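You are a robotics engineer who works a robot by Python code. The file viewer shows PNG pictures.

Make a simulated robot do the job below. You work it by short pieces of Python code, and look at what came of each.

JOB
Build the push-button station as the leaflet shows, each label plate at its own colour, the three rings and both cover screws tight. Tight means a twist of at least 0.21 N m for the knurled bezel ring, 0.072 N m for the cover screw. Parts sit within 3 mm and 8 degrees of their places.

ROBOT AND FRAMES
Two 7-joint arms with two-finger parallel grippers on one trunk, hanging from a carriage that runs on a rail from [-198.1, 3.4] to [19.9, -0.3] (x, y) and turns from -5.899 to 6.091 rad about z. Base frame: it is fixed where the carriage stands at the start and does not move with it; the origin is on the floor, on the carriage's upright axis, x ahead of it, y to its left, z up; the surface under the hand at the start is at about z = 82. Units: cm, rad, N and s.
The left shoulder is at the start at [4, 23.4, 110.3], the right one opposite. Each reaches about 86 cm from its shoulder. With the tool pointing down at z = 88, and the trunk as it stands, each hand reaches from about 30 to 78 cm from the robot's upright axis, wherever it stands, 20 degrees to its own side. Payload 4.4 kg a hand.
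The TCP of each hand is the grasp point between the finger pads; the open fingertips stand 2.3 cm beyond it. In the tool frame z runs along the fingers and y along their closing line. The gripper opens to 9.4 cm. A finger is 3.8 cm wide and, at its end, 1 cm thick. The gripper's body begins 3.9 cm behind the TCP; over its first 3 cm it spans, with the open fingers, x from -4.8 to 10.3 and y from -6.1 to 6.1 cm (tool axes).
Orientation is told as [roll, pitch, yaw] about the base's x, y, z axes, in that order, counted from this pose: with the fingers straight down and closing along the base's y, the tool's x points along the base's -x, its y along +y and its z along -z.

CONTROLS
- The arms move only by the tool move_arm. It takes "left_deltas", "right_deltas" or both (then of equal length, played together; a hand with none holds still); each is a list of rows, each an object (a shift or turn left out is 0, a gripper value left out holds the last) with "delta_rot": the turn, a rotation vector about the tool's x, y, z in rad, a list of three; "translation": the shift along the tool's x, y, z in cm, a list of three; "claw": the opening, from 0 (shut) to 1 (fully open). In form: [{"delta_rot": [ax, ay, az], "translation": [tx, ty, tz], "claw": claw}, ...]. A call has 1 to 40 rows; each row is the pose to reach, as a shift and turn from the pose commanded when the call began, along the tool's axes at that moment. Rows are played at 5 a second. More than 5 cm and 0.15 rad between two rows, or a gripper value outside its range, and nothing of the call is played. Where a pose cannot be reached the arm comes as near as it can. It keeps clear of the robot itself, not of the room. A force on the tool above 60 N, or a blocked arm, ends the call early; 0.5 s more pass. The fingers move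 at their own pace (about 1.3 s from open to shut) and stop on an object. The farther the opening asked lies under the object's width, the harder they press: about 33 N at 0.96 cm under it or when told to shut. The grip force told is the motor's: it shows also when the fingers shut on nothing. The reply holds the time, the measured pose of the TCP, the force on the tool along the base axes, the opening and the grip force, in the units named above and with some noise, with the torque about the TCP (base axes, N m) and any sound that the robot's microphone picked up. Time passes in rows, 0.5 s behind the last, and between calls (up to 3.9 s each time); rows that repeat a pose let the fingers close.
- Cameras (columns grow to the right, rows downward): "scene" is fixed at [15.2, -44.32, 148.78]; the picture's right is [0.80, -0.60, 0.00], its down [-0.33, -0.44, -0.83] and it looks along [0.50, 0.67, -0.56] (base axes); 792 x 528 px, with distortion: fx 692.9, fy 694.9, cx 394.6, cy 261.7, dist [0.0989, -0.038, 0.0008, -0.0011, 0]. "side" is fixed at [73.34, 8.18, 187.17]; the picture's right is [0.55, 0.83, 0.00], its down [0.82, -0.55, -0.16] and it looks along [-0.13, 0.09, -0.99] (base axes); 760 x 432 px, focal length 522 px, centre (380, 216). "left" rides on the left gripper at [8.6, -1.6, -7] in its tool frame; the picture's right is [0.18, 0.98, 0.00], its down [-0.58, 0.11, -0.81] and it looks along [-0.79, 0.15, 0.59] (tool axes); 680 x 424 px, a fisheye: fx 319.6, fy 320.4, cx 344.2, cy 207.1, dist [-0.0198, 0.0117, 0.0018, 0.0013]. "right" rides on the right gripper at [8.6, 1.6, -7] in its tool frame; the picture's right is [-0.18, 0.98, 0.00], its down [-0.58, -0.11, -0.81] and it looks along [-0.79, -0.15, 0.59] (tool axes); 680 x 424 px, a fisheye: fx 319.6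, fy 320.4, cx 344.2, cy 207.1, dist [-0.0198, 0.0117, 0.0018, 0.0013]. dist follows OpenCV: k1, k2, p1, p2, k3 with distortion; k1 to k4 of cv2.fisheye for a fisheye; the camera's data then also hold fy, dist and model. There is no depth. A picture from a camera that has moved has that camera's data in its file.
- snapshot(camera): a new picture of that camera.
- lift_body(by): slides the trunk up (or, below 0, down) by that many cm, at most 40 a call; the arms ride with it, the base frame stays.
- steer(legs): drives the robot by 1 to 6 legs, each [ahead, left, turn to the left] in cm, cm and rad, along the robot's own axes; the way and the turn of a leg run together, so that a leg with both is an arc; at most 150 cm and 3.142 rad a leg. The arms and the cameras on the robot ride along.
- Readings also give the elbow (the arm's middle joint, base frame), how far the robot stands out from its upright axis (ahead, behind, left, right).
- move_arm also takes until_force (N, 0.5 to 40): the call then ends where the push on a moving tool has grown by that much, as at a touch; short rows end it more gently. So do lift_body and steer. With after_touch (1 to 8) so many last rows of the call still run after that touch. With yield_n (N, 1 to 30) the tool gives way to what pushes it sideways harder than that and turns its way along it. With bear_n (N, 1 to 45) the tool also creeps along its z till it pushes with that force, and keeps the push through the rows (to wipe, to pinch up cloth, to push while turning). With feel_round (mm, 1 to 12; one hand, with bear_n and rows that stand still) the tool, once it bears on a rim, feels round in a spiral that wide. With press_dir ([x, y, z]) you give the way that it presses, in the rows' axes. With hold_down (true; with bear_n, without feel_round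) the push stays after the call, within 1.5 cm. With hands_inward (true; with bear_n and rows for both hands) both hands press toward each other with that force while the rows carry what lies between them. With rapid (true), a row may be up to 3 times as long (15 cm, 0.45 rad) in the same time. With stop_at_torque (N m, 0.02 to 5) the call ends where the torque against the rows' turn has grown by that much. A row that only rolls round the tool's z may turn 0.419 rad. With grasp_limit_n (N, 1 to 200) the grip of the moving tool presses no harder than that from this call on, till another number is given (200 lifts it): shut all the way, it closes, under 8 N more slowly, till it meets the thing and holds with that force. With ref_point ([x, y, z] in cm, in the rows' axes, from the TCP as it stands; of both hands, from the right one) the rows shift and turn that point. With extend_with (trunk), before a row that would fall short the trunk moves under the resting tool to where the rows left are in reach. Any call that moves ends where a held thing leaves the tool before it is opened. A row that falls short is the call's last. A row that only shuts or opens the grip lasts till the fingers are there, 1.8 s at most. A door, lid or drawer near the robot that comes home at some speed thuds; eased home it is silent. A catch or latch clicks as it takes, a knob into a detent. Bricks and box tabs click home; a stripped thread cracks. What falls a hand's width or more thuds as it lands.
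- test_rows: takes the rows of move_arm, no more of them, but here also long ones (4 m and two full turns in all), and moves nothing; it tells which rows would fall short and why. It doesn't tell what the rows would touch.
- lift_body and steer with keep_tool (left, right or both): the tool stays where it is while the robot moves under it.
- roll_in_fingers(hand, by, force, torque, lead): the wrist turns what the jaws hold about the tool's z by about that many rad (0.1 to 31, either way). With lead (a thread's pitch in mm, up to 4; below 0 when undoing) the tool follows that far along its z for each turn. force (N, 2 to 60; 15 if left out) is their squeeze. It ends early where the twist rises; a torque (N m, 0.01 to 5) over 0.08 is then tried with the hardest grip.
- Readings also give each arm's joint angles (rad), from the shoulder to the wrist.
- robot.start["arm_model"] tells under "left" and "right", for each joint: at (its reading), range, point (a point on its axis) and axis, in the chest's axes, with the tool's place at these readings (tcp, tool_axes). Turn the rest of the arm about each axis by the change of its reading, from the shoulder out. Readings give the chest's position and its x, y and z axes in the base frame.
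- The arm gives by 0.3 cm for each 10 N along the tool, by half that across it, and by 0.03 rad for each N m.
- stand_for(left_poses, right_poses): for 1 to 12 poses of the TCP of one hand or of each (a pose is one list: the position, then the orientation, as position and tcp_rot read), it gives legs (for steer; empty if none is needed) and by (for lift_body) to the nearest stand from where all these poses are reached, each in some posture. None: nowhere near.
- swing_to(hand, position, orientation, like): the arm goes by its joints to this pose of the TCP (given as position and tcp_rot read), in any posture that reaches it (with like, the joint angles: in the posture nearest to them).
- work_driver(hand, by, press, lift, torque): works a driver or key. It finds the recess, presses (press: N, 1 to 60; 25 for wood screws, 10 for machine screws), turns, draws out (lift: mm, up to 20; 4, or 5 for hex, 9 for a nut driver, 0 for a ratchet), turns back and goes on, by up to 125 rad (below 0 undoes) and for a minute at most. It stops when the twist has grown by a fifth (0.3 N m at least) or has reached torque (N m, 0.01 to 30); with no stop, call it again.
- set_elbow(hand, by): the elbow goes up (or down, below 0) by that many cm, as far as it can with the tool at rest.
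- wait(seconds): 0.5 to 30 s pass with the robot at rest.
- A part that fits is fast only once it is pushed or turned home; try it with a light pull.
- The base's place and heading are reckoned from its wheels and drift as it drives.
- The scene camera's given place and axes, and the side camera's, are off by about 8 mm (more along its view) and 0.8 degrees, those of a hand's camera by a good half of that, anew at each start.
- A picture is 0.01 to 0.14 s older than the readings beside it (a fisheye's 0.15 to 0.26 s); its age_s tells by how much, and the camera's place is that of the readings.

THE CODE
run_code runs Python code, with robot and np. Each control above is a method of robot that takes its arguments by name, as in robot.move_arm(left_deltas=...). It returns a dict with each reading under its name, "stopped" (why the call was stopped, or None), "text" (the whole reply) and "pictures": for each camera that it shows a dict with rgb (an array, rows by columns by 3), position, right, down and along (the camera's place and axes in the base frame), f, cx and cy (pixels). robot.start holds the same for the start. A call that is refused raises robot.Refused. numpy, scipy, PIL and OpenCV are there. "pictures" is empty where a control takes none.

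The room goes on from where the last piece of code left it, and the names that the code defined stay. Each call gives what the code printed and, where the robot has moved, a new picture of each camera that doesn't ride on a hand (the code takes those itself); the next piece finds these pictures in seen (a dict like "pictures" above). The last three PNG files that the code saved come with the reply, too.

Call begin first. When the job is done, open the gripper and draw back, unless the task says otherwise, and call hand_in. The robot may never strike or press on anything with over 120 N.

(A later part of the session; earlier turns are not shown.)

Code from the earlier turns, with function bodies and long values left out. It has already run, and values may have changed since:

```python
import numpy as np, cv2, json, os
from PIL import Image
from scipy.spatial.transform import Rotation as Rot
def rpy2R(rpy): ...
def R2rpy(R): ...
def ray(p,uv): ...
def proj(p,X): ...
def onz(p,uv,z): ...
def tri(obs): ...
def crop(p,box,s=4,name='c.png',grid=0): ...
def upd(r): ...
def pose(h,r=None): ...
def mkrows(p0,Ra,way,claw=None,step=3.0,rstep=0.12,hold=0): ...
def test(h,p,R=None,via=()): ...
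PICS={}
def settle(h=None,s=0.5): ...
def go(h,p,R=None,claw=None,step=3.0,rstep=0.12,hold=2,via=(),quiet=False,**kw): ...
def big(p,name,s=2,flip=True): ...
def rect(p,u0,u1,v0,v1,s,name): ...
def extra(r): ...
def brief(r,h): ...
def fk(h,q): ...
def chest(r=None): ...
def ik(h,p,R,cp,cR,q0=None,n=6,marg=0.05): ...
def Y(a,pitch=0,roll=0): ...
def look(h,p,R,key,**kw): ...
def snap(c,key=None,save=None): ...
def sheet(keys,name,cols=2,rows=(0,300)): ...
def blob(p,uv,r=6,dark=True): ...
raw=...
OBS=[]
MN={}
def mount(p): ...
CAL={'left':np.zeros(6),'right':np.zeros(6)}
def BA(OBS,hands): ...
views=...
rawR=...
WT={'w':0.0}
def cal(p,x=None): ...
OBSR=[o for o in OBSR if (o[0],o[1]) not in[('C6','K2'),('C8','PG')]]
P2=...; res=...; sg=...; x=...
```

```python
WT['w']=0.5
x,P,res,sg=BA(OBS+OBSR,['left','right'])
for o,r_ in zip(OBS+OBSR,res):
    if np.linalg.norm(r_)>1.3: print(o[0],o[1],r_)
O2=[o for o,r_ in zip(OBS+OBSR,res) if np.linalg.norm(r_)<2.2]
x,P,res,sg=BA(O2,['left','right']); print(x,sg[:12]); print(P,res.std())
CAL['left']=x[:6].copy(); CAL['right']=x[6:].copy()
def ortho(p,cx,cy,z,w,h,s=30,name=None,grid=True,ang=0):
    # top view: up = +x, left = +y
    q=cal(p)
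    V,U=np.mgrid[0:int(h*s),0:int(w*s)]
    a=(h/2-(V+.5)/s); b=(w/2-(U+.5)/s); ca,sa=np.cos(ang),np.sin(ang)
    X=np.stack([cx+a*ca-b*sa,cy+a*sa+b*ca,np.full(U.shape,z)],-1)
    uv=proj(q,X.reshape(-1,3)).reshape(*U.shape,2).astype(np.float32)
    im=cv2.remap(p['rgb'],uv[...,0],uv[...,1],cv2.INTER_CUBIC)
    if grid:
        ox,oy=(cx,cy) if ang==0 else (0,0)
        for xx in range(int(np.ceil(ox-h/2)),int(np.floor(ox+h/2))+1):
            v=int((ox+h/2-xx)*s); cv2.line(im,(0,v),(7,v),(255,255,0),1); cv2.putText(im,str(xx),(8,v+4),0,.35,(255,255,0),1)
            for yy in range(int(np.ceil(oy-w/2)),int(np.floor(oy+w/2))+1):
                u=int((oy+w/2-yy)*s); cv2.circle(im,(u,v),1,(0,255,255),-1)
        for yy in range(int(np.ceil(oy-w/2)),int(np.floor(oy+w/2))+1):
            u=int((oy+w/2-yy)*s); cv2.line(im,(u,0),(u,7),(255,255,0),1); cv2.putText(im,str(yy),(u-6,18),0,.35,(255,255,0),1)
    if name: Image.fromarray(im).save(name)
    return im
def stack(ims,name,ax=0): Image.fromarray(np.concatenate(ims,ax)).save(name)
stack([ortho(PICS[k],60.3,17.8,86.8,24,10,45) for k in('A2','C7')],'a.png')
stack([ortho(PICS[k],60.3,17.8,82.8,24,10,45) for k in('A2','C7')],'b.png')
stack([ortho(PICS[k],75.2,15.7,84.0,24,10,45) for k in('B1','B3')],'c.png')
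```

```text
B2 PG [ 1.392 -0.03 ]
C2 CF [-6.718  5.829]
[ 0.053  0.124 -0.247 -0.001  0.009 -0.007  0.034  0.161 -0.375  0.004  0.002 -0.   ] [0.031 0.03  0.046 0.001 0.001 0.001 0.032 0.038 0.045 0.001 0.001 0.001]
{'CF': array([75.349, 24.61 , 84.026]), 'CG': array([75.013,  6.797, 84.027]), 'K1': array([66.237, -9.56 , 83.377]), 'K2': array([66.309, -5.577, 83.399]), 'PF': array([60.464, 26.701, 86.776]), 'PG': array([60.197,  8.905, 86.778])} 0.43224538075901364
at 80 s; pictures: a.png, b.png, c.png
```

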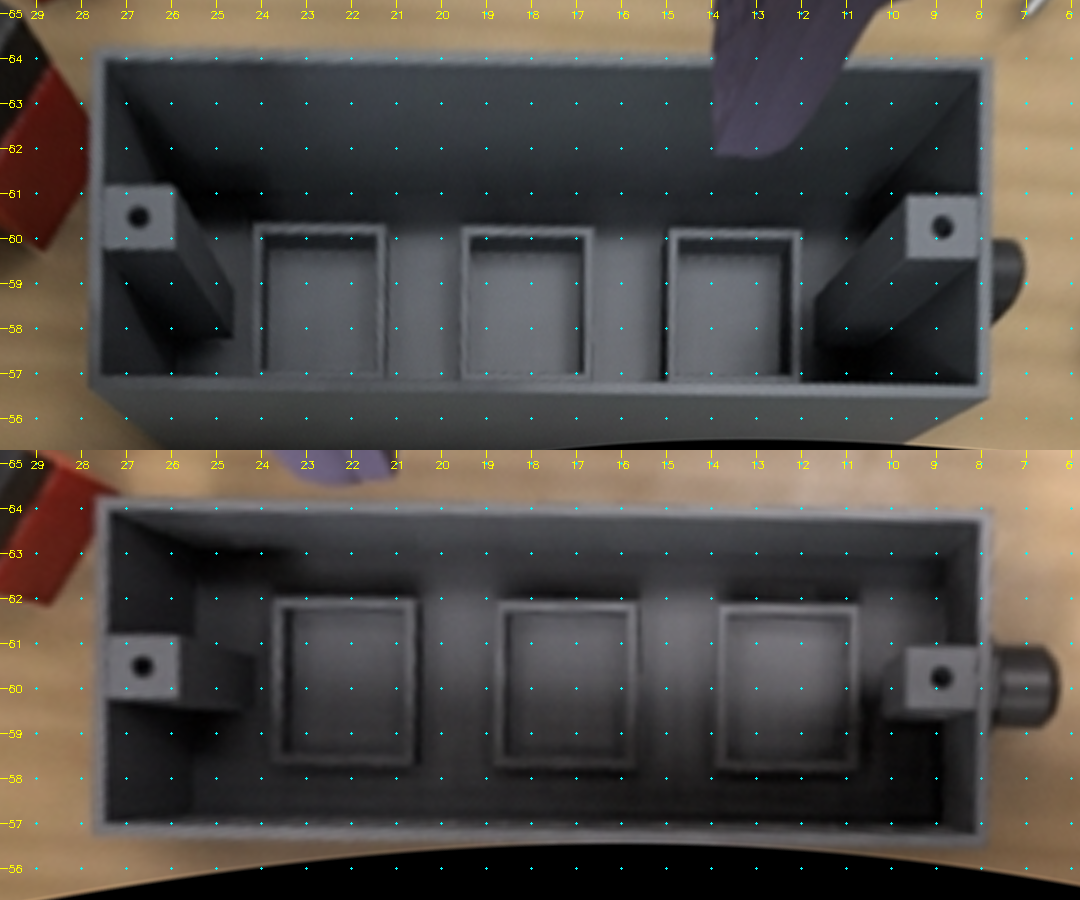

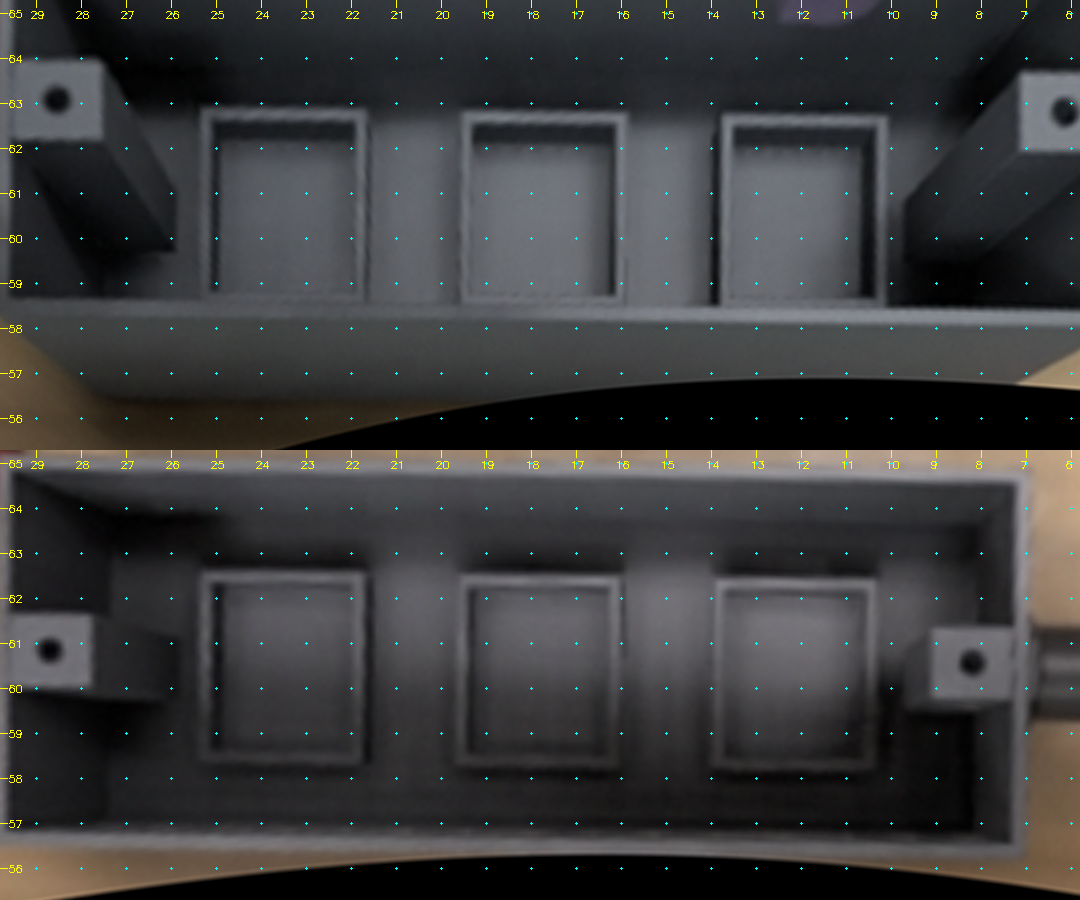

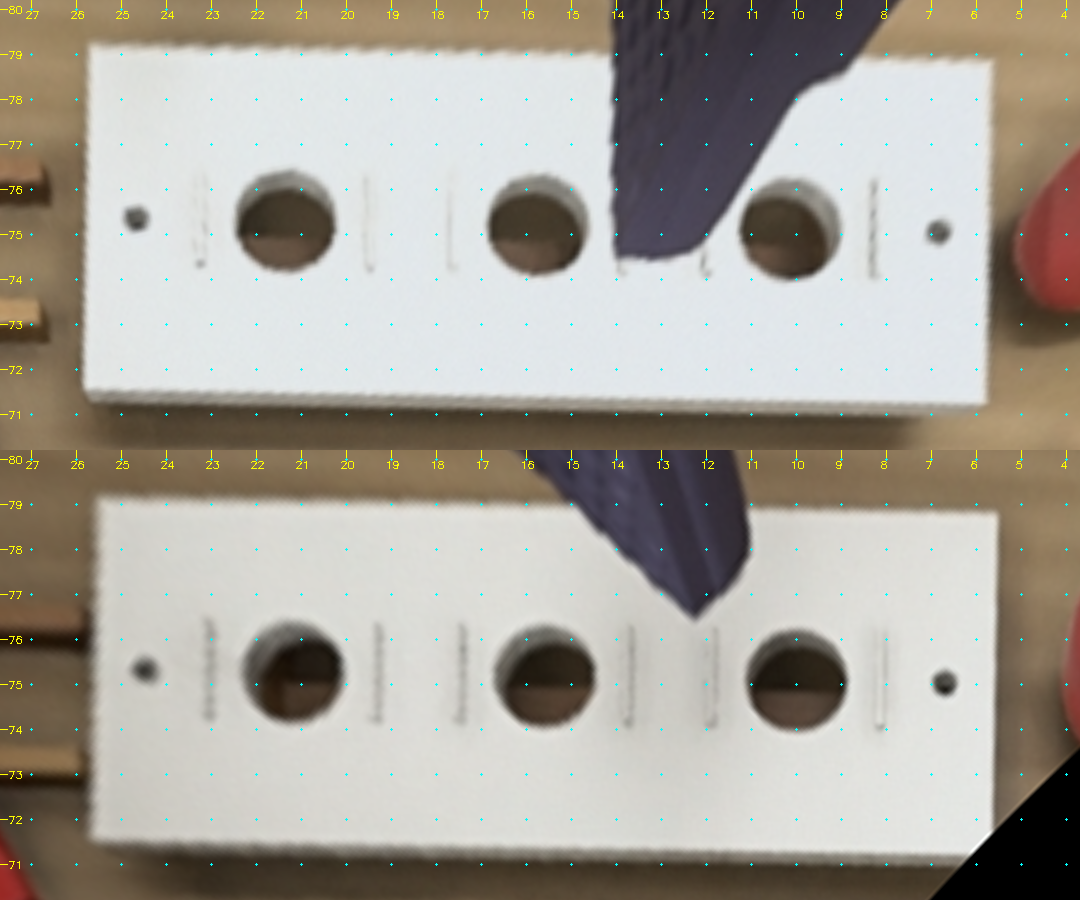

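```python
go('right',[58,-25,108],Y(0))
look('left',[61,36,98],Y(0.0,0.25),'D0',hold=4)
look('left',[63,35,97],Y(0.9,0.15),'D1',hold=4)
look('left',[63,36,97],Y(2.5,0.0),'D2',hold=4)
look('left',[65,33,97],Y(-0.5,0.0),'D3',hold=4,via=[([63,36,98],Y(1.0))])
sheet(['D0','D1','D2','D3'],'a.png')
crop(PICS['D0'],(200,0,520,200),4,'b.png',20)
crop(PICS['L2'],(300,100,420,200),8,None)
Image.fromarray(crop(PICS['L2'],(270,90,400,200),8,None)[::-1,::-1]).save('c.png')
```

```text
t=82.9 right p=[57.73, -25.05, 107.69] rot=[-0.003, 0.0, 0.003] F=[0.5, 0.0, 0.5] T=[-0.03, 0.01, 0.02] w=9.4 g=0.1 mF=[-0.5, -0.56, 0.49]
   >> right joints allow a turn about the tool's z of: [4.887, -1.047]
off [60.51 36.07 98.28] [61, 36, 98]
at 99 s; pictures: scene, side, a.png, b.png, c.png
```

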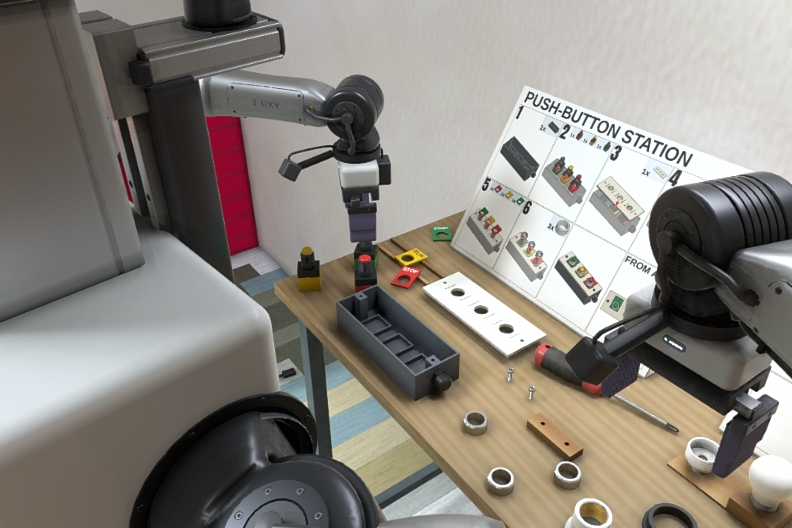

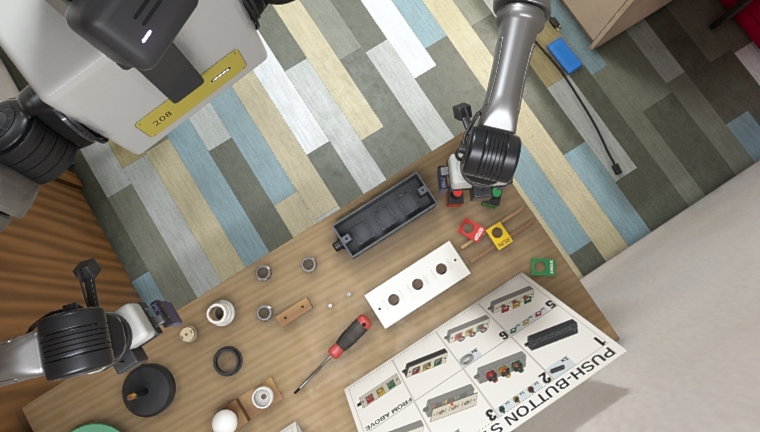

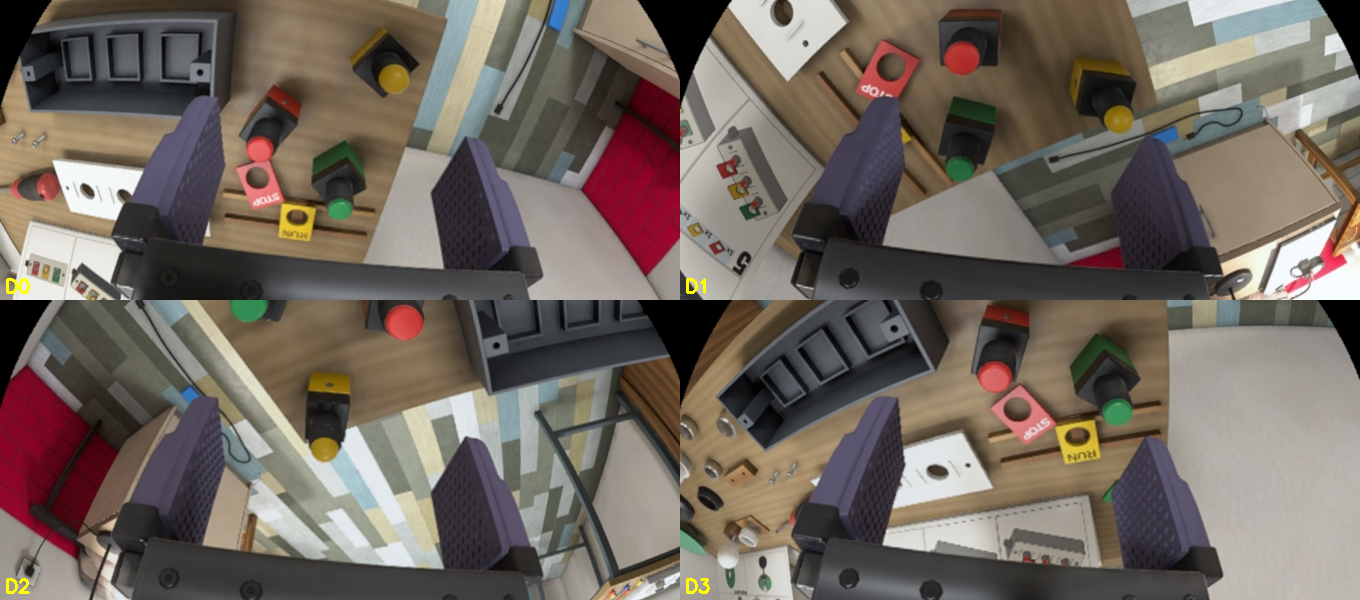

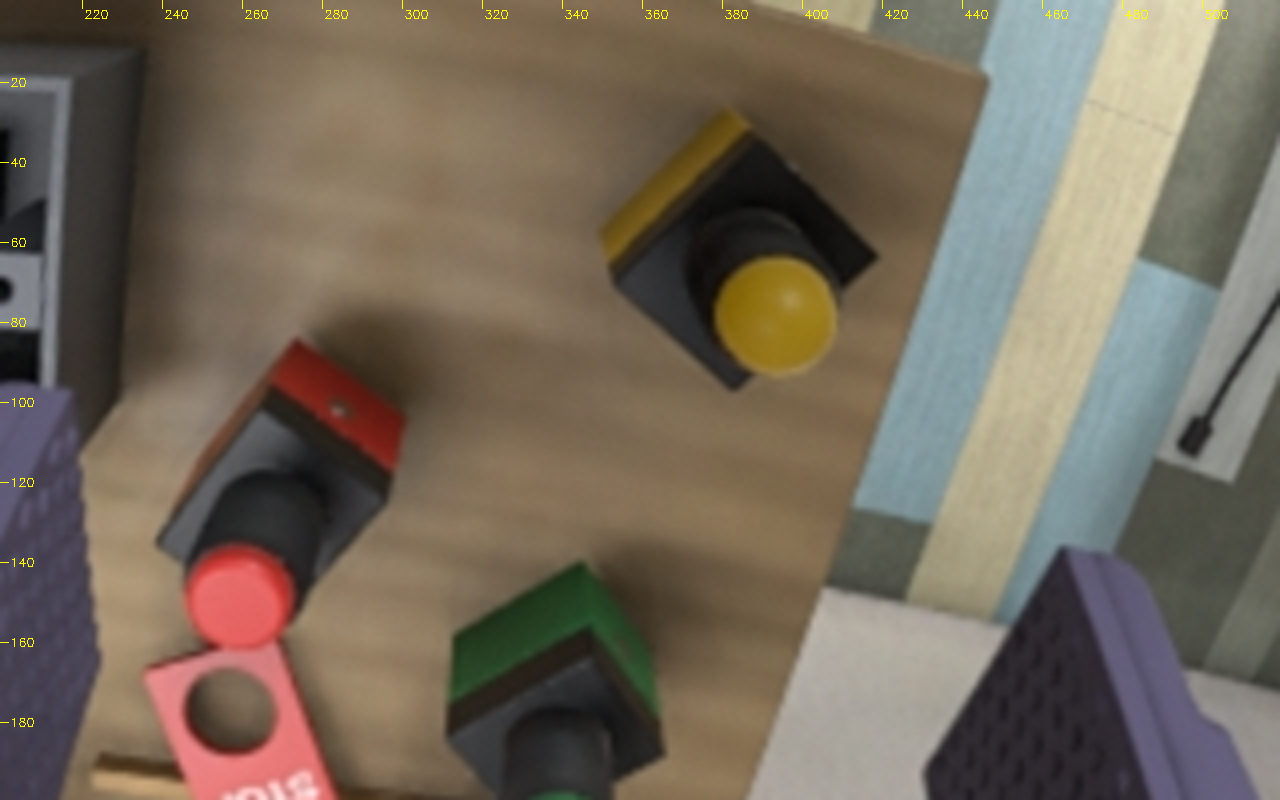

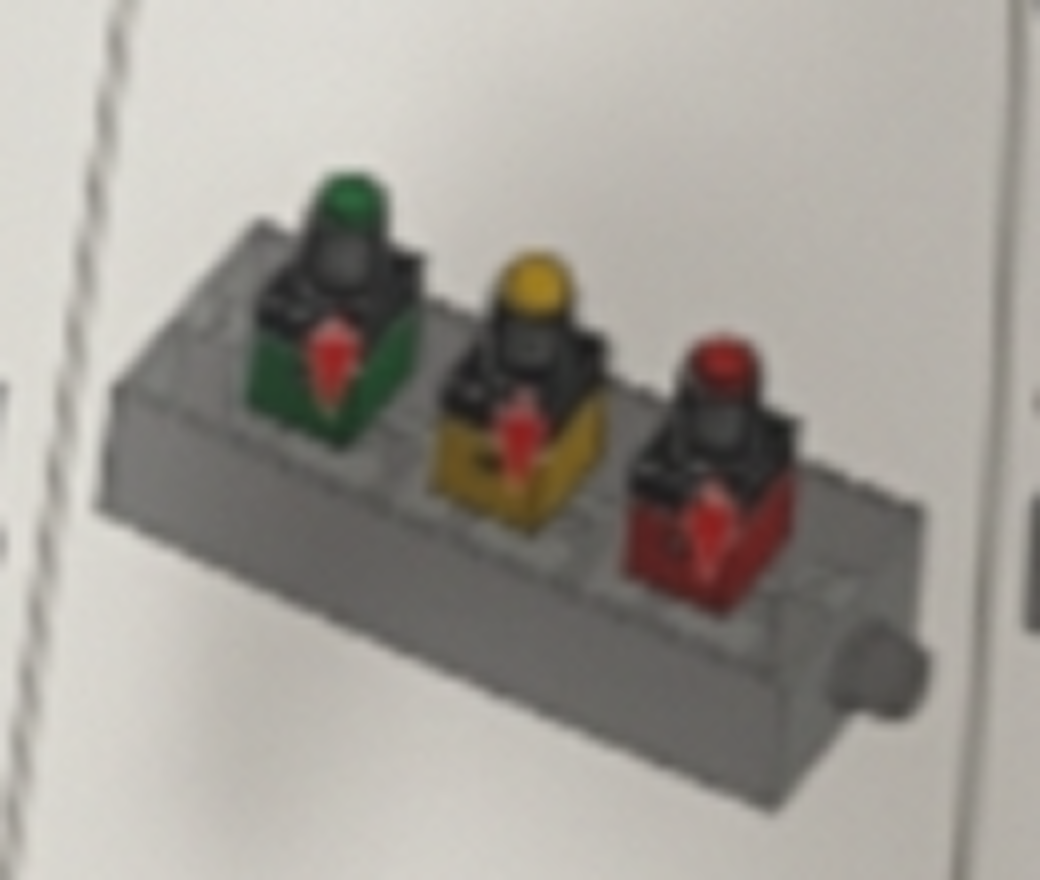

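```python
B0={'y':(59,38.5),'r':(65,31.2),'g':(69.2,37.1)}
rowsI=[]
for c,ks in(('y',['D0','D1','D2','A1']),('r',['D0','D1','D3','A1']),('g',['D0','D1','D3','A1'])):
    rowsI.append(np.hstack([ortho(PICS[k],*B0[c],86.3,7,7,48) for k in ks]))
stack(rowsI,'a.png')
```

```text
at 99 s; pictures: a.png
```

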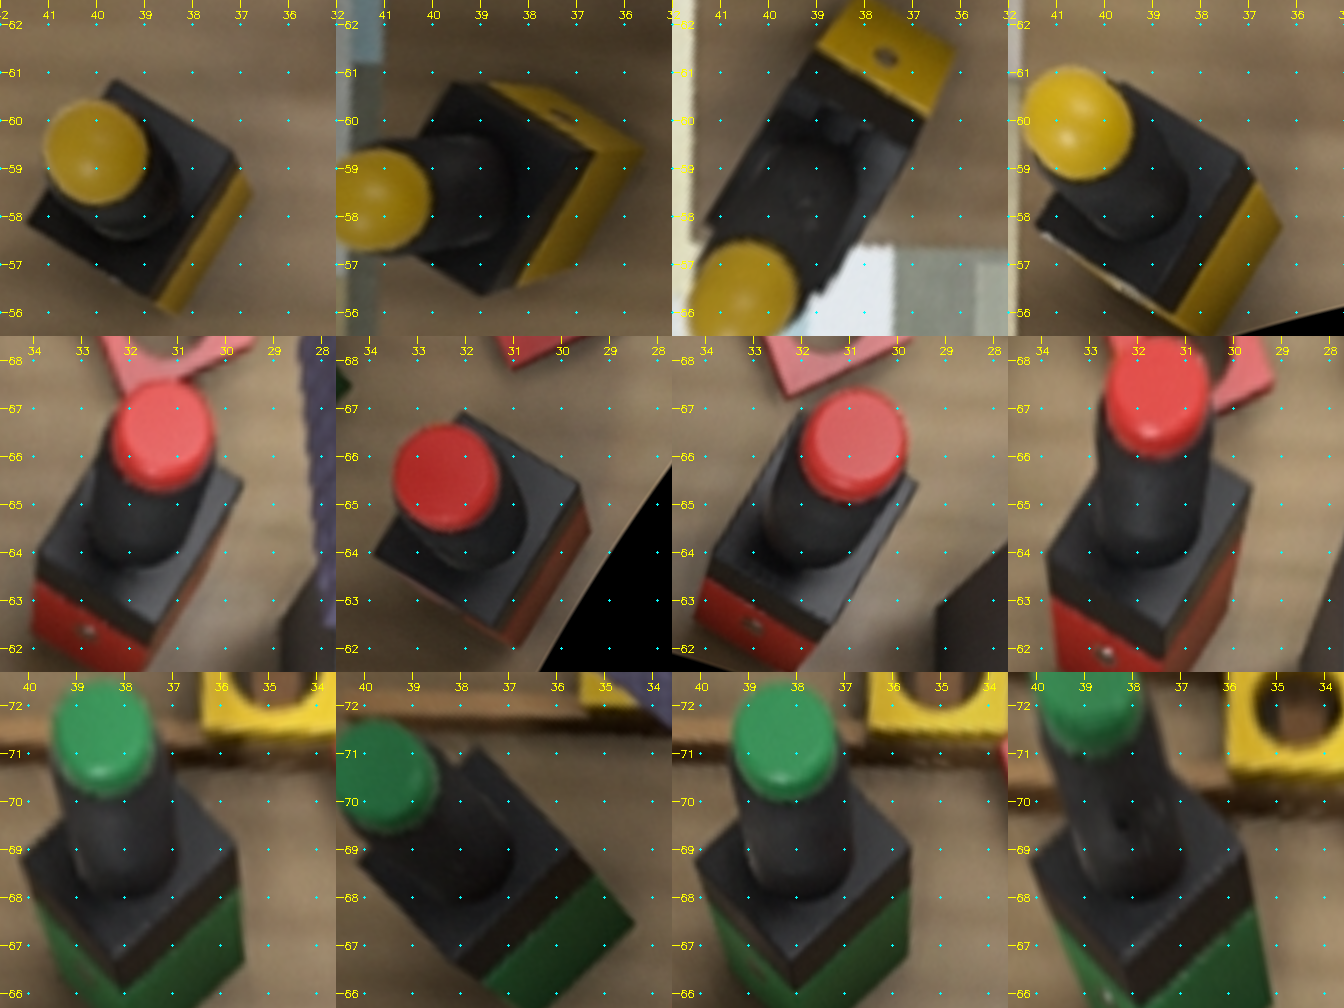

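```python
def est(h,p=None):
    p=p or snap(h)
    t,R=p['tool']; Mg=np.stack([p['right'],p['down'],p['along']],1); Rc=Mg@MN[h][1].T
    Rm=R@Rot.from_rotvec(0.5*Rot.from_matrix(R.T@Rc).as_rotvec()).as_matrix()
    return 0.5*(t+p['position']-Rm@MN[h][0]),Rm
def rel(h,d=(0,0,0),dR=None,claw=None,step=2.0,rstep=0.12,hold=2,quiet=False,**kw):
    p0,Ra=pose(h)
    return go(h,p0+np.array(d,float),Ra if dR is None else dR@Ra,claw=claw,step=step,rstep=rstep,hold=hold,quiet=quiet,**kw)
def fine(h,p,R,tol=0.07,rtol=0.006,n=3,key=None,**kw):
    p=np.array(p,float)
    for i in range(n+1):
        pic=snap(h,key); t,Rm=est(h,pic); e=p-t; er=Rot.from_matrix(R@Rm.T).as_rotvec()
        if (np.linalg.norm(e)<tol and np.linalg.norm(er)<rtol) or i==n: break
        rel(h,e,R@Rm.T,hold=3,quiet=True,**kw)
    print('fine',i,'err',e,er); return pic
def grip(h,w_cm,hold=1,**kw):
    rows=[{'claw':float(np.clip(w_cm/9.4,0,1))}]*(1+hold)
    r=upd(robot.move_arm(**{h+'_deltas':rows},**kw)); brief(r,h); return r
def overlay(p,polys,box=None,s=3,name='a.png',col=(0,255,255)):
    q=cal(p); box=box or (0,0,p['rgb'].shape[1],p['rgb'].shape[0]); im=crop(p,box,s,None)
    for poly in polys:
        poly=np.array(poly,float).reshape(-1,3)
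        if len(poly)>1: poly=np.concatenate([np.linspace(poly[i],poly[i+1],8) for i in range(len(poly)-1)])
        uv=(proj(q,poly)-box[:2]+.5)*s-.5
        if len(poly)==1: cv2.drawMarker(im,tuple(int(round(v)) for v in uv[0]),col,cv2.MARKER_CROSS,9,1)
        else: cv2.polylines(im,[np.round(uv*8).astype(np.int32)],False,col,1,cv2.LINE_AA,3)
    if name: Image.fromarray(im).save(name)
    return im
def rectp(c,lx,ly,a,z):
    ca,sa=np.cos(a),np.sin(a)
    return [[c[0]+ca*u-sa*v,c[1]+sa*u+ca*v,z] for u,v in[(lx/2,ly/2),(lx/2,-ly/2),(-lx/2,-ly/2),(-lx/2,ly/2),(lx/2,ly/2)]]
def circ(c,r,z,n=24): return [[c[0]+r*np.cos(t),c[1]+r*np.sin(t),z] for t in np.linspace(0,2*np.pi,n+1)]
BT={'y':(58.61,39.29,-0.56),'r':(64.71,31.77,-0.555),'g':(68.94,37.89,-0.82)}
bx,by,ba=BT['g']; Rg=Y(ba+np.pi/2)
go('left',[bx,by,94],Rg,claw=0.62,via=[([bx,by,97],Rg)])
p=fine('left',[bx,by,93],Rg,key='g0')
overlay(p,[rectp((bx,by),3.5,2.9,ba,86.3),rectp((bx,by),3.5,2.9,ba,81.95),circ((bx,by),0.9,89.4)],(160,0,500,240),4)
```

```text
t=102.3 left p=[68.87, 37.93, 94.09] rot=[0.0, -0.005, 0.743] F=[-0.8, -0.1, 0.0] T=[0.01, 0.0, 0.01] w=5.78 g=0.1 mF=[-0.03, 0.4, 0.06]
   >> left joints allow a turn about the tool's z of: [1.222, -4.712]
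fine 1 err [-0.024  0.05  -0.038] [-0.003  0.003 -0.002]
at 103 s; pictures: scene, side, a.png
```

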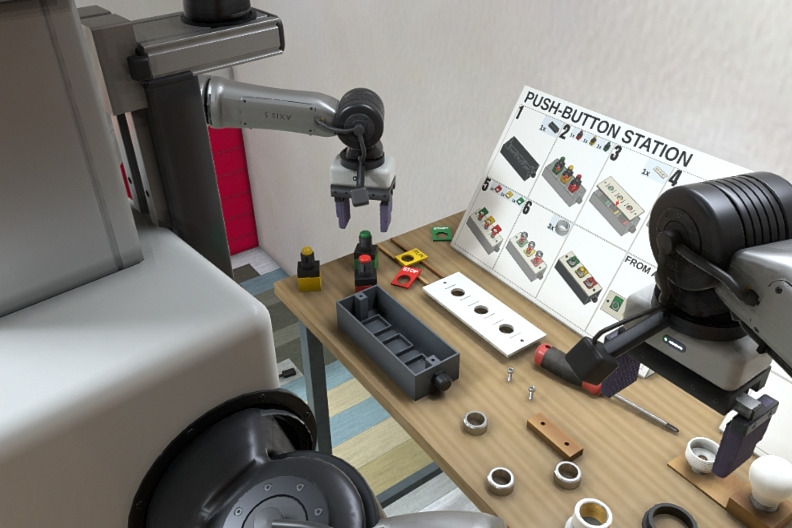

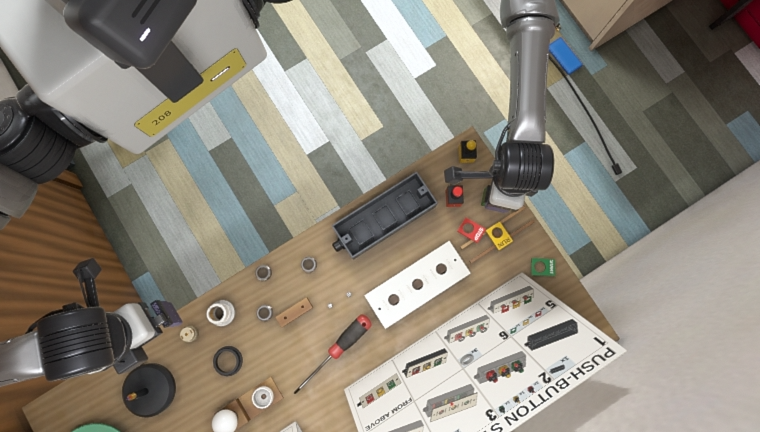

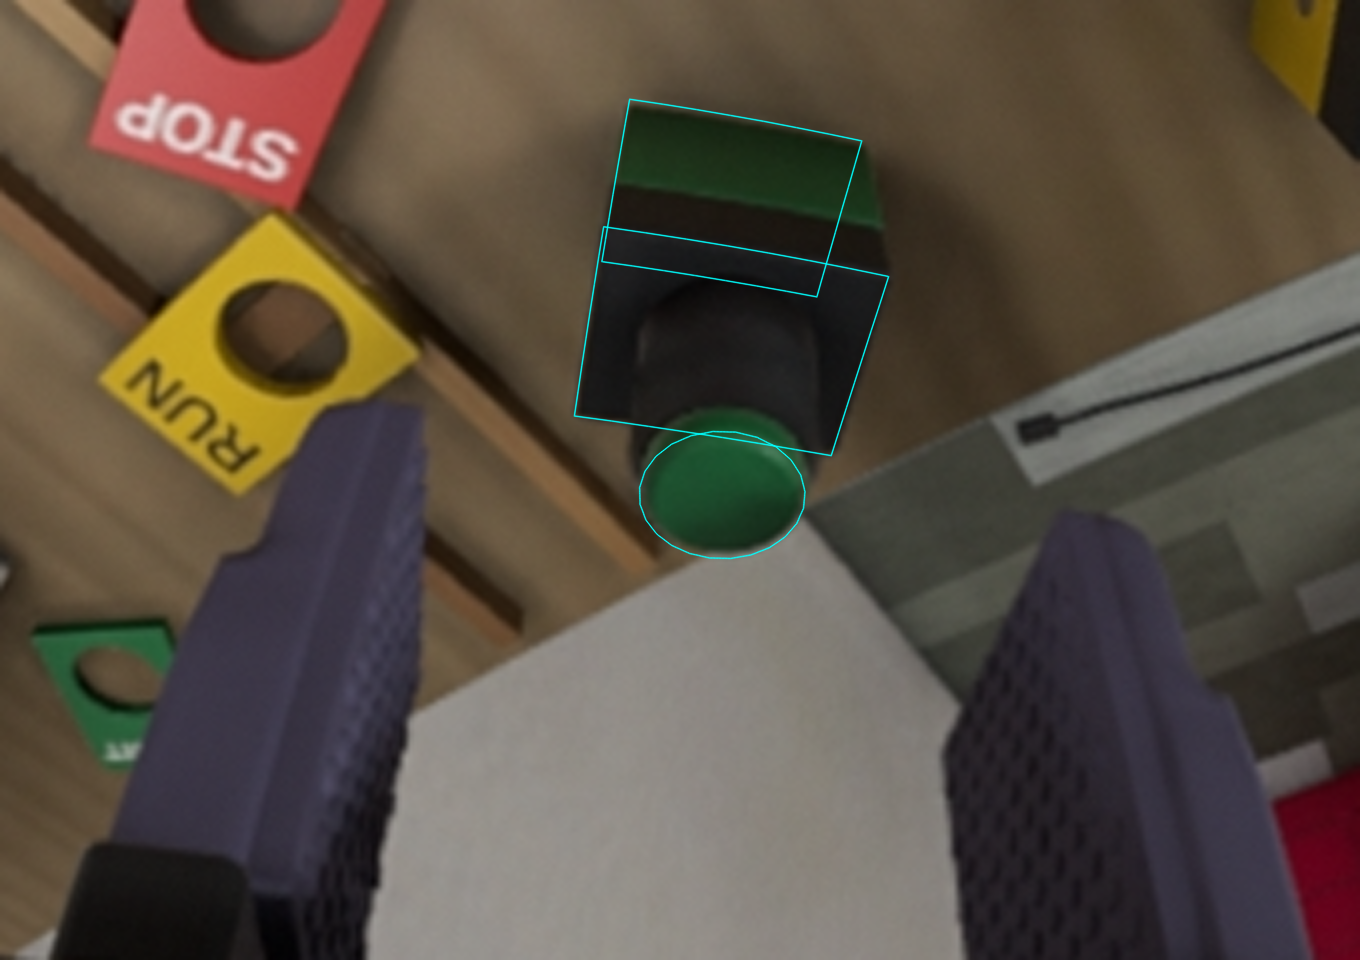

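```python
go('left',[bx,by,87.3],Rg,step=1.5,until_force=8)
p=fine('left',[bx,by,87.3],Rg,key='g1')
grip('left',0,grasp_limit_n=18,hold=2)
p=snap('left','g2'); print(est('left',p)[0])
a=overlay(p,[rectp((bx,by),3.5,2.9,ba,86.3),rectp((bx,by),3.5,2.9,ba,81.95),circ((bx,by),0.9,89.4)],(200,20,500,280),4)
```

```text
t=106.0 left p=[69.08, 37.8, 87.33] rot=[-0.003, 0.007, 0.752] F=[0.9, 0.2, 0.9] T=[0.02, 0.04, 0.0] w=5.78 g=0.0 mF=[-0.16, -0.18, 0.13]
   >> left joints allow a turn about the tool's z of: [1.222, -4.712]
fine 2 err [ 0.021 -0.02   0.034] [-0.002  0.002 -0.   ]
t=109.8 left p=[68.91, 37.95, 87.21] rot=[-0.001, 0.0, 0.751] F=[-1.0, 0.5, 0.0] T=[0.0, 0.0, 0.0] w=3.52 g=15.3 mF=[0.08, 0.17, 0.2]
   >> left joints allow a turn about the tool's z of: [1.222, -4.712]
[68.897 37.878 87.223]
at 110 s; pictures: scene, side, a.png
```

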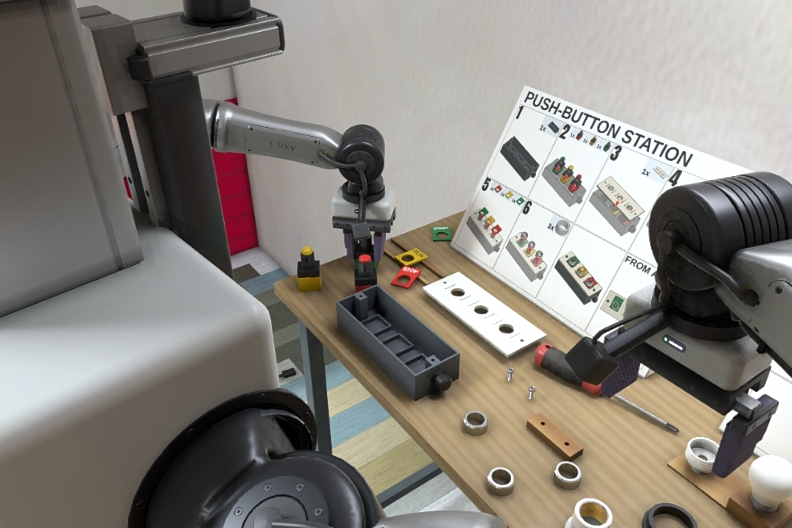

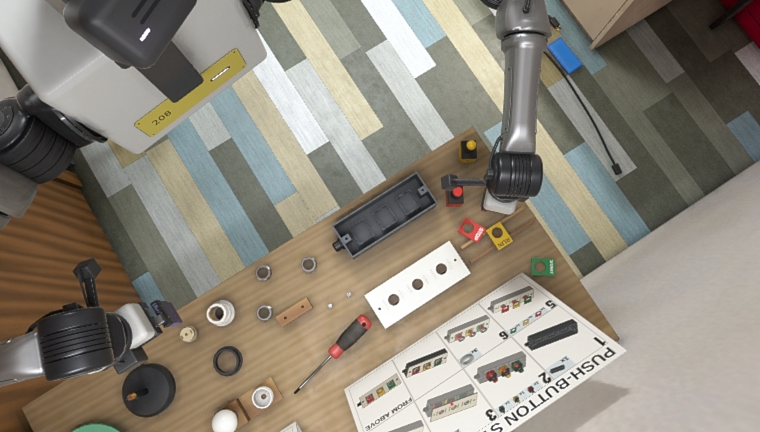

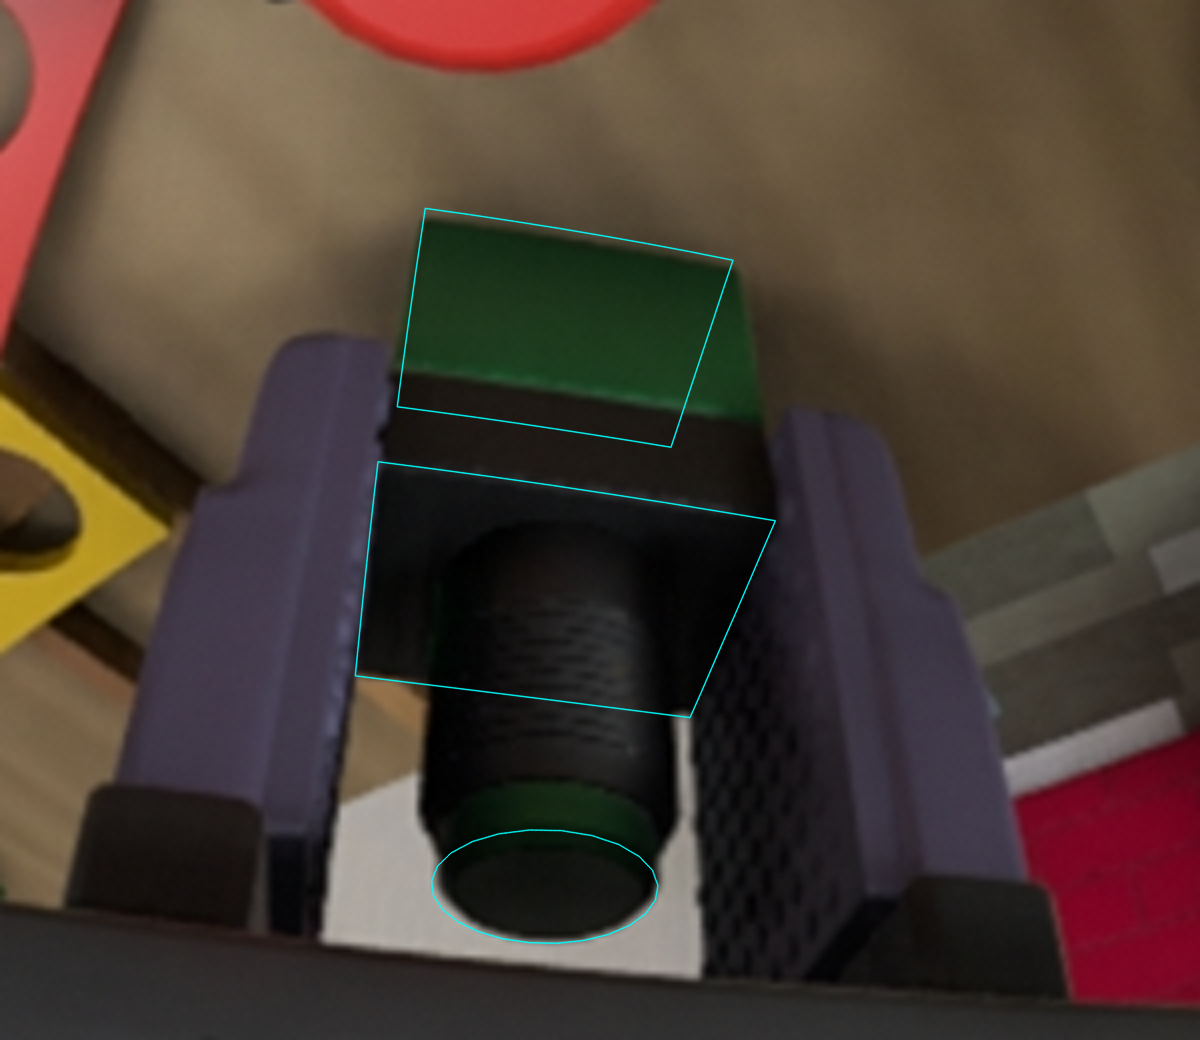

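```python
BOX={'c':np.array([60.33,17.80]),'a':-0.015}
def bp(u,v,z=None):
    a=BOX['a']; q=BOX['c']+np.array([np.cos(a)*u-np.sin(a)*v,np.sin(a)*u+np.cos(a)*v])
    return q if z is None else np.r_[q,z]
def boxpolys():
    a=BOX['a']
    return [rectp(bp(0,v),3.8,3.2,a,83.35) for v in(5.6,0,-5.6)]+[rectp(bp(0,0),7.6,20,a,86.8),[bp(0,8.9,86.8)],[bp(0,-8.9,86.8)]]
Rb=Y(BOX['a']+np.pi/2)
go('left',[bx,by,96.5],Rg,step=2)
go('left',bp(0,5.6,96.5),Rb,step=2.5)
go('left',bp(0,5.6,93),Rb,step=2)
p=fine('left',bp(0,5.6,93),Rb,key='g3')
def heldpolys(h,p,lx=2.9,ly=3.5):
    t,R=est(h,p); return [[t+R@np.array(v) for v in rectp((0,0),lx,ly,0,zz)] for zz in(0.95,5.15)]
overlay(p,boxpolys()+heldpolys('left',p),(180,0,520,260),4);
```

```text
t=111.4 left p=[69.07, 37.98, 96.61] rot=[-0.001, 0.0, 0.751] F=[-0.6, 0.1, 0.0] T=[-0.01, 0.02, 0.01] w=3.52 g=15.9 mF=[0.45, -0.35, 0.0]
   >> left joints allow a turn about the tool's z of: [1.222, -4.712]
t=113.3 left p=[60.33, 23.26, 96.53] rot=[0.002, -0.002, 1.553] F=[-0.2, -1.2, -0.6] T=[0.0, 0.03, 0.01] w=3.52 g=15.9 mF=[-0.57, -0.39, -0.07]
   >> left joints allow a turn about the tool's z of: [2.443, -3.316]
t=114.4 left p=[60.42, 23.4, 93.1] rot=[0.002, 0.002, 1.559] F=[0.2, 0.7, -0.5] T=[-0.01, -0.02, 0.0] w=3.52 g=15.6 mF=[0.09, -0.15, -0.57]
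   >> left joints allow a turn about the tool's z of: [2.443, -3.316]
fine 3 err [-0.088  0.056 -0.036] [ 0.007  0.005 -0.005]
at 117 s; pictures: scene, side, a.png
```

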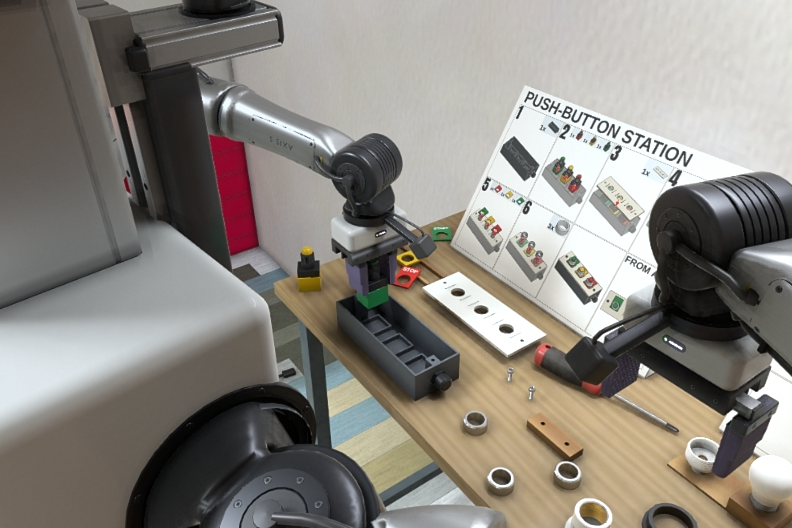

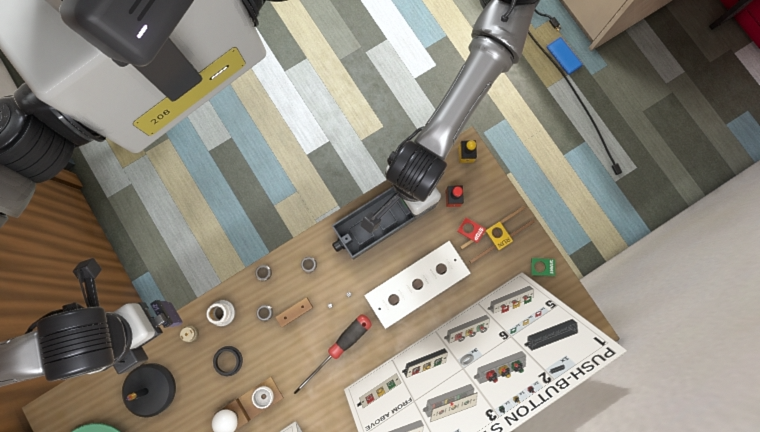

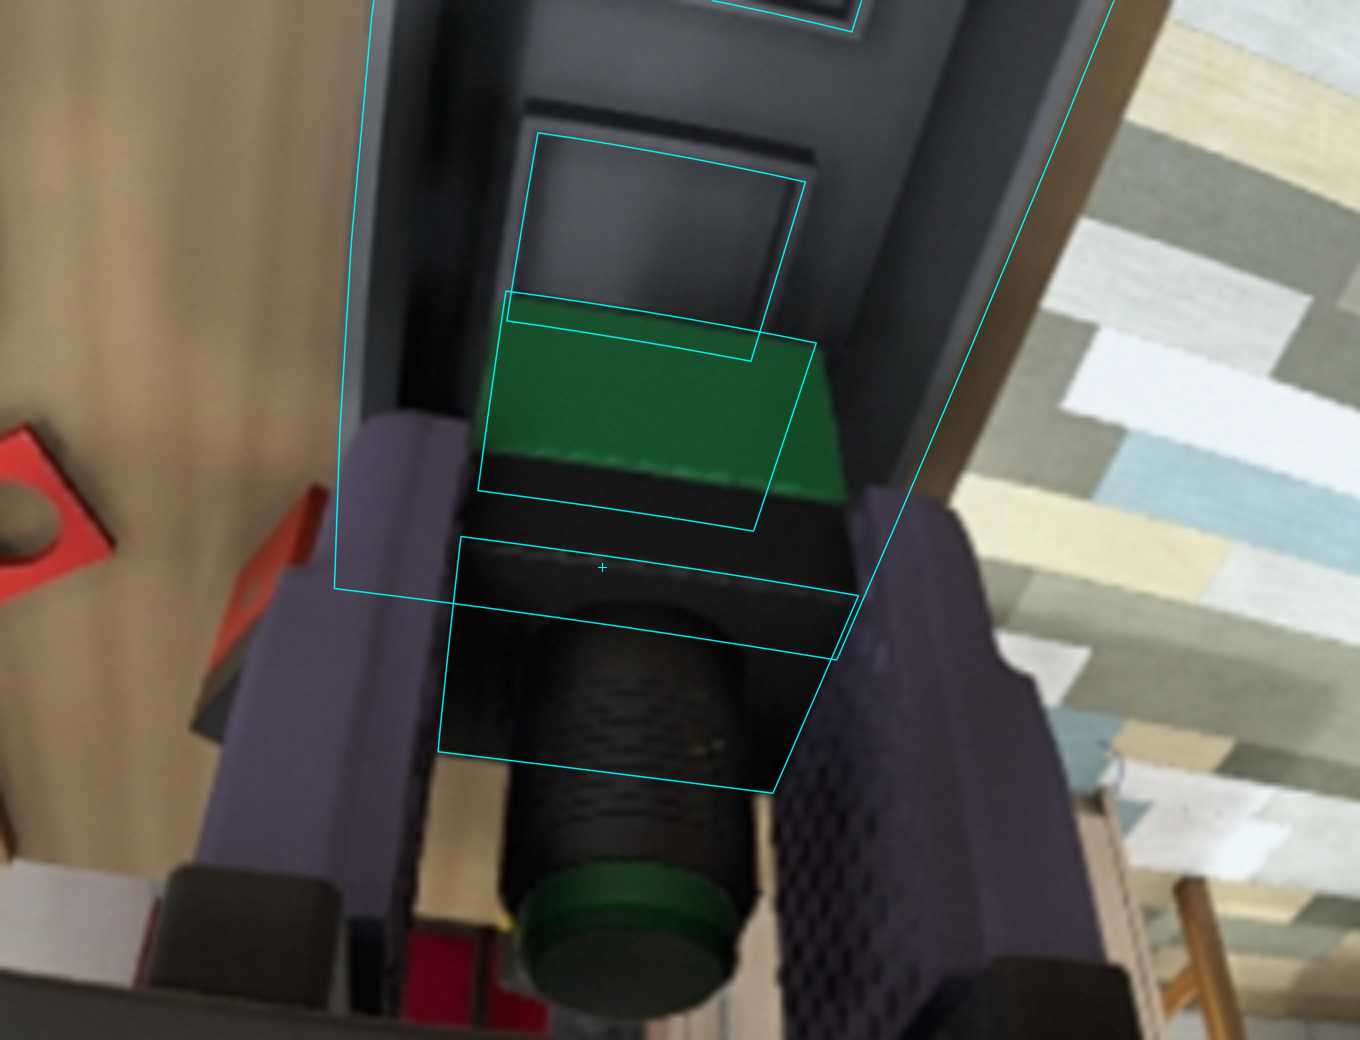

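```python
go('left',bp(0,5.6,88.9),Rb,step=1.0,until_force=5)
p=fine('left',bp(0,5.6,88.9),Rb,key='g4',n=2,tol=0.08,rtol=0.01,until_force=5)
overlay(p,boxpolys()[:1],(250,30,450,180),6);
```

```text
t=119.3 left p=[60.42, 23.43, 88.79] rot=[0.001, 0.004, 1.551] F=[-0.8, -0.1, -0.3] T=[0.05, 0.0, -0.01] w=3.52 g=15.6 mF=[-0.09, 0.09, -0.69]
   >> left joints allow a turn about the tool's z of: [2.443, -3.491]
fine 1 err [-0.028 -0.027 -0.025] [-0.006  0.003 -0.003]
at 120 s; pictures: scene, side, a.png
```

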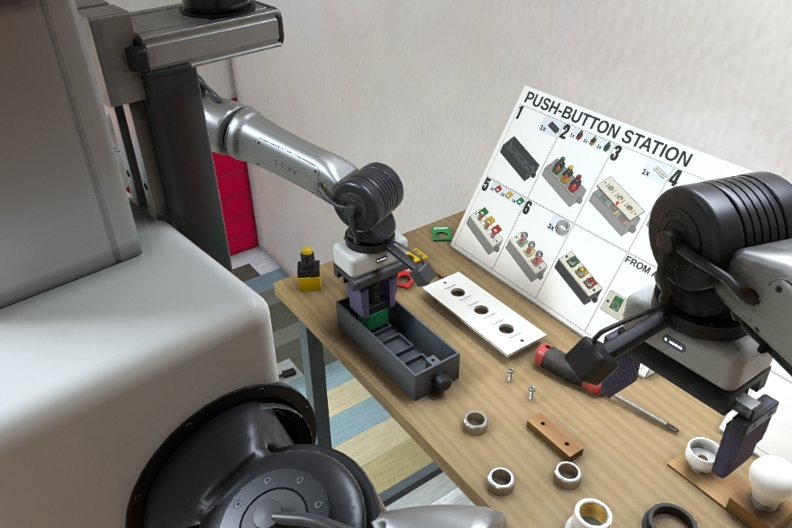

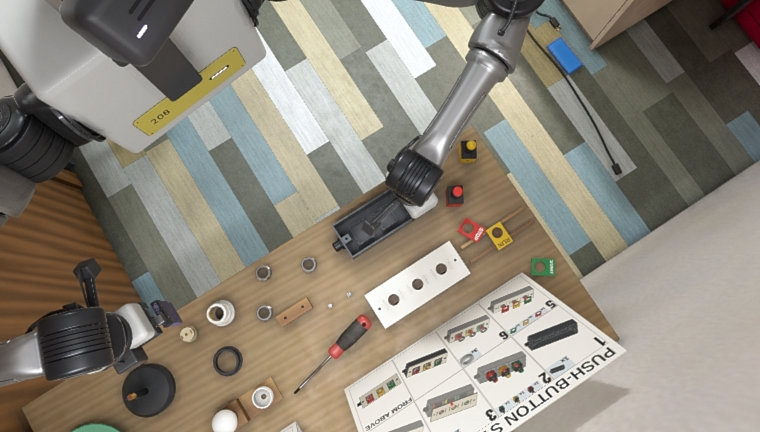

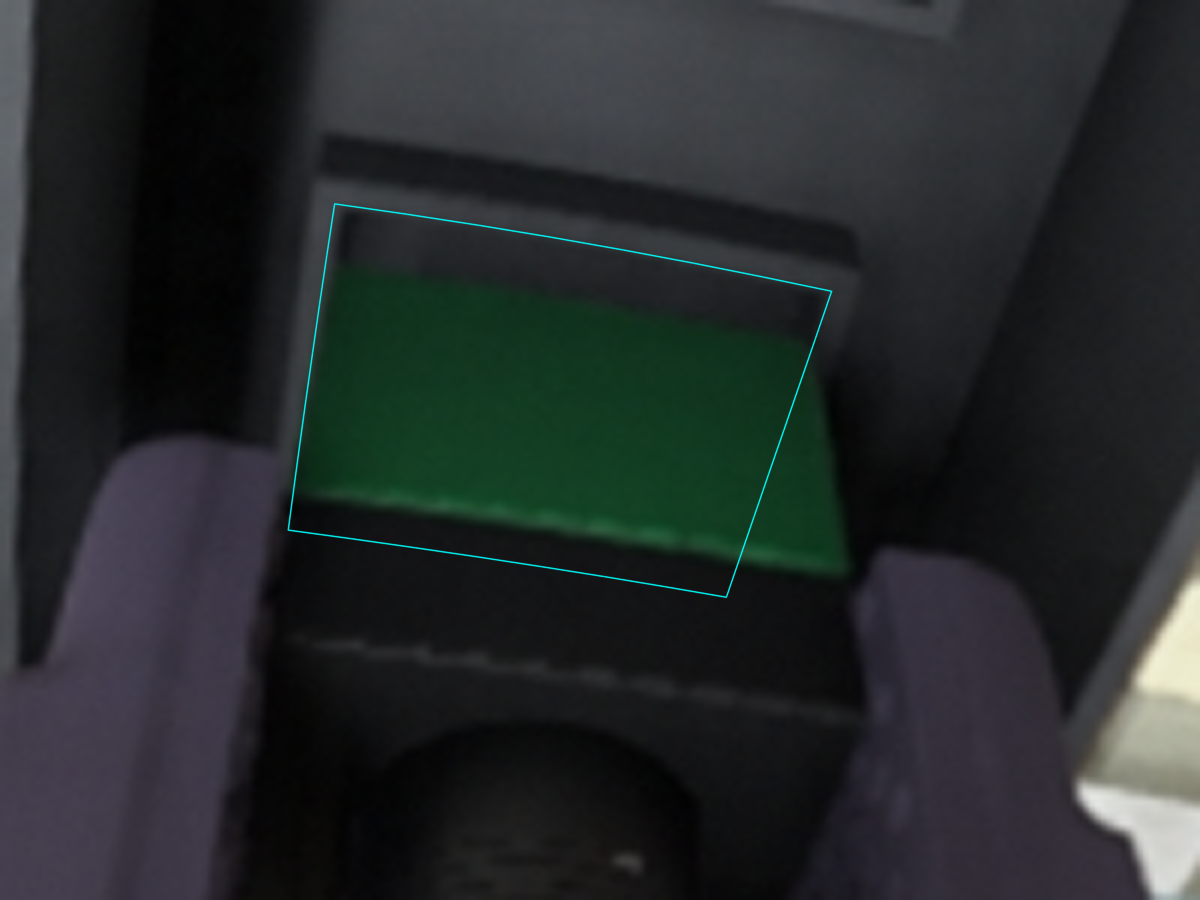

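```python
r=rel('left',(0,0,-1.9),step=0.15,until_force=4,hold=0)
r=settle('left')
p=snap('left','g5'); print(est('left',p)[0])
overlay(p,boxpolys()[:1],(250,30,450,180),6);
```

```text
t=122.3 left p=[60.48, 23.42, 88.19] rot=[-0.003, -0.004, 1.561] F=[0.1, -0.3, -0.4] T=[0.0, 0.0, 0.03] w=3.52 g=15.4
   >> left joints allow a turn about the tool's z of: [2.618, -3.491] | stopped in row 7 (left hand): the force on the tool changed by as much as was asked; the commanded pose now lies on the row's line, as far along as the tool got
t=122.8 left p=[60.48, 23.42, 88.19] rot=[-0.003, -0.004, 1.561] F=[0.4, -0.1, 0.2] T=[0.01, -0.01, -0.02] w=3.52 g=15.6 mF=[-0.07, -0.35, -0.24]
[60.489 23.425 88.218]
at 123 s; pictures: scene, side, a.png
```

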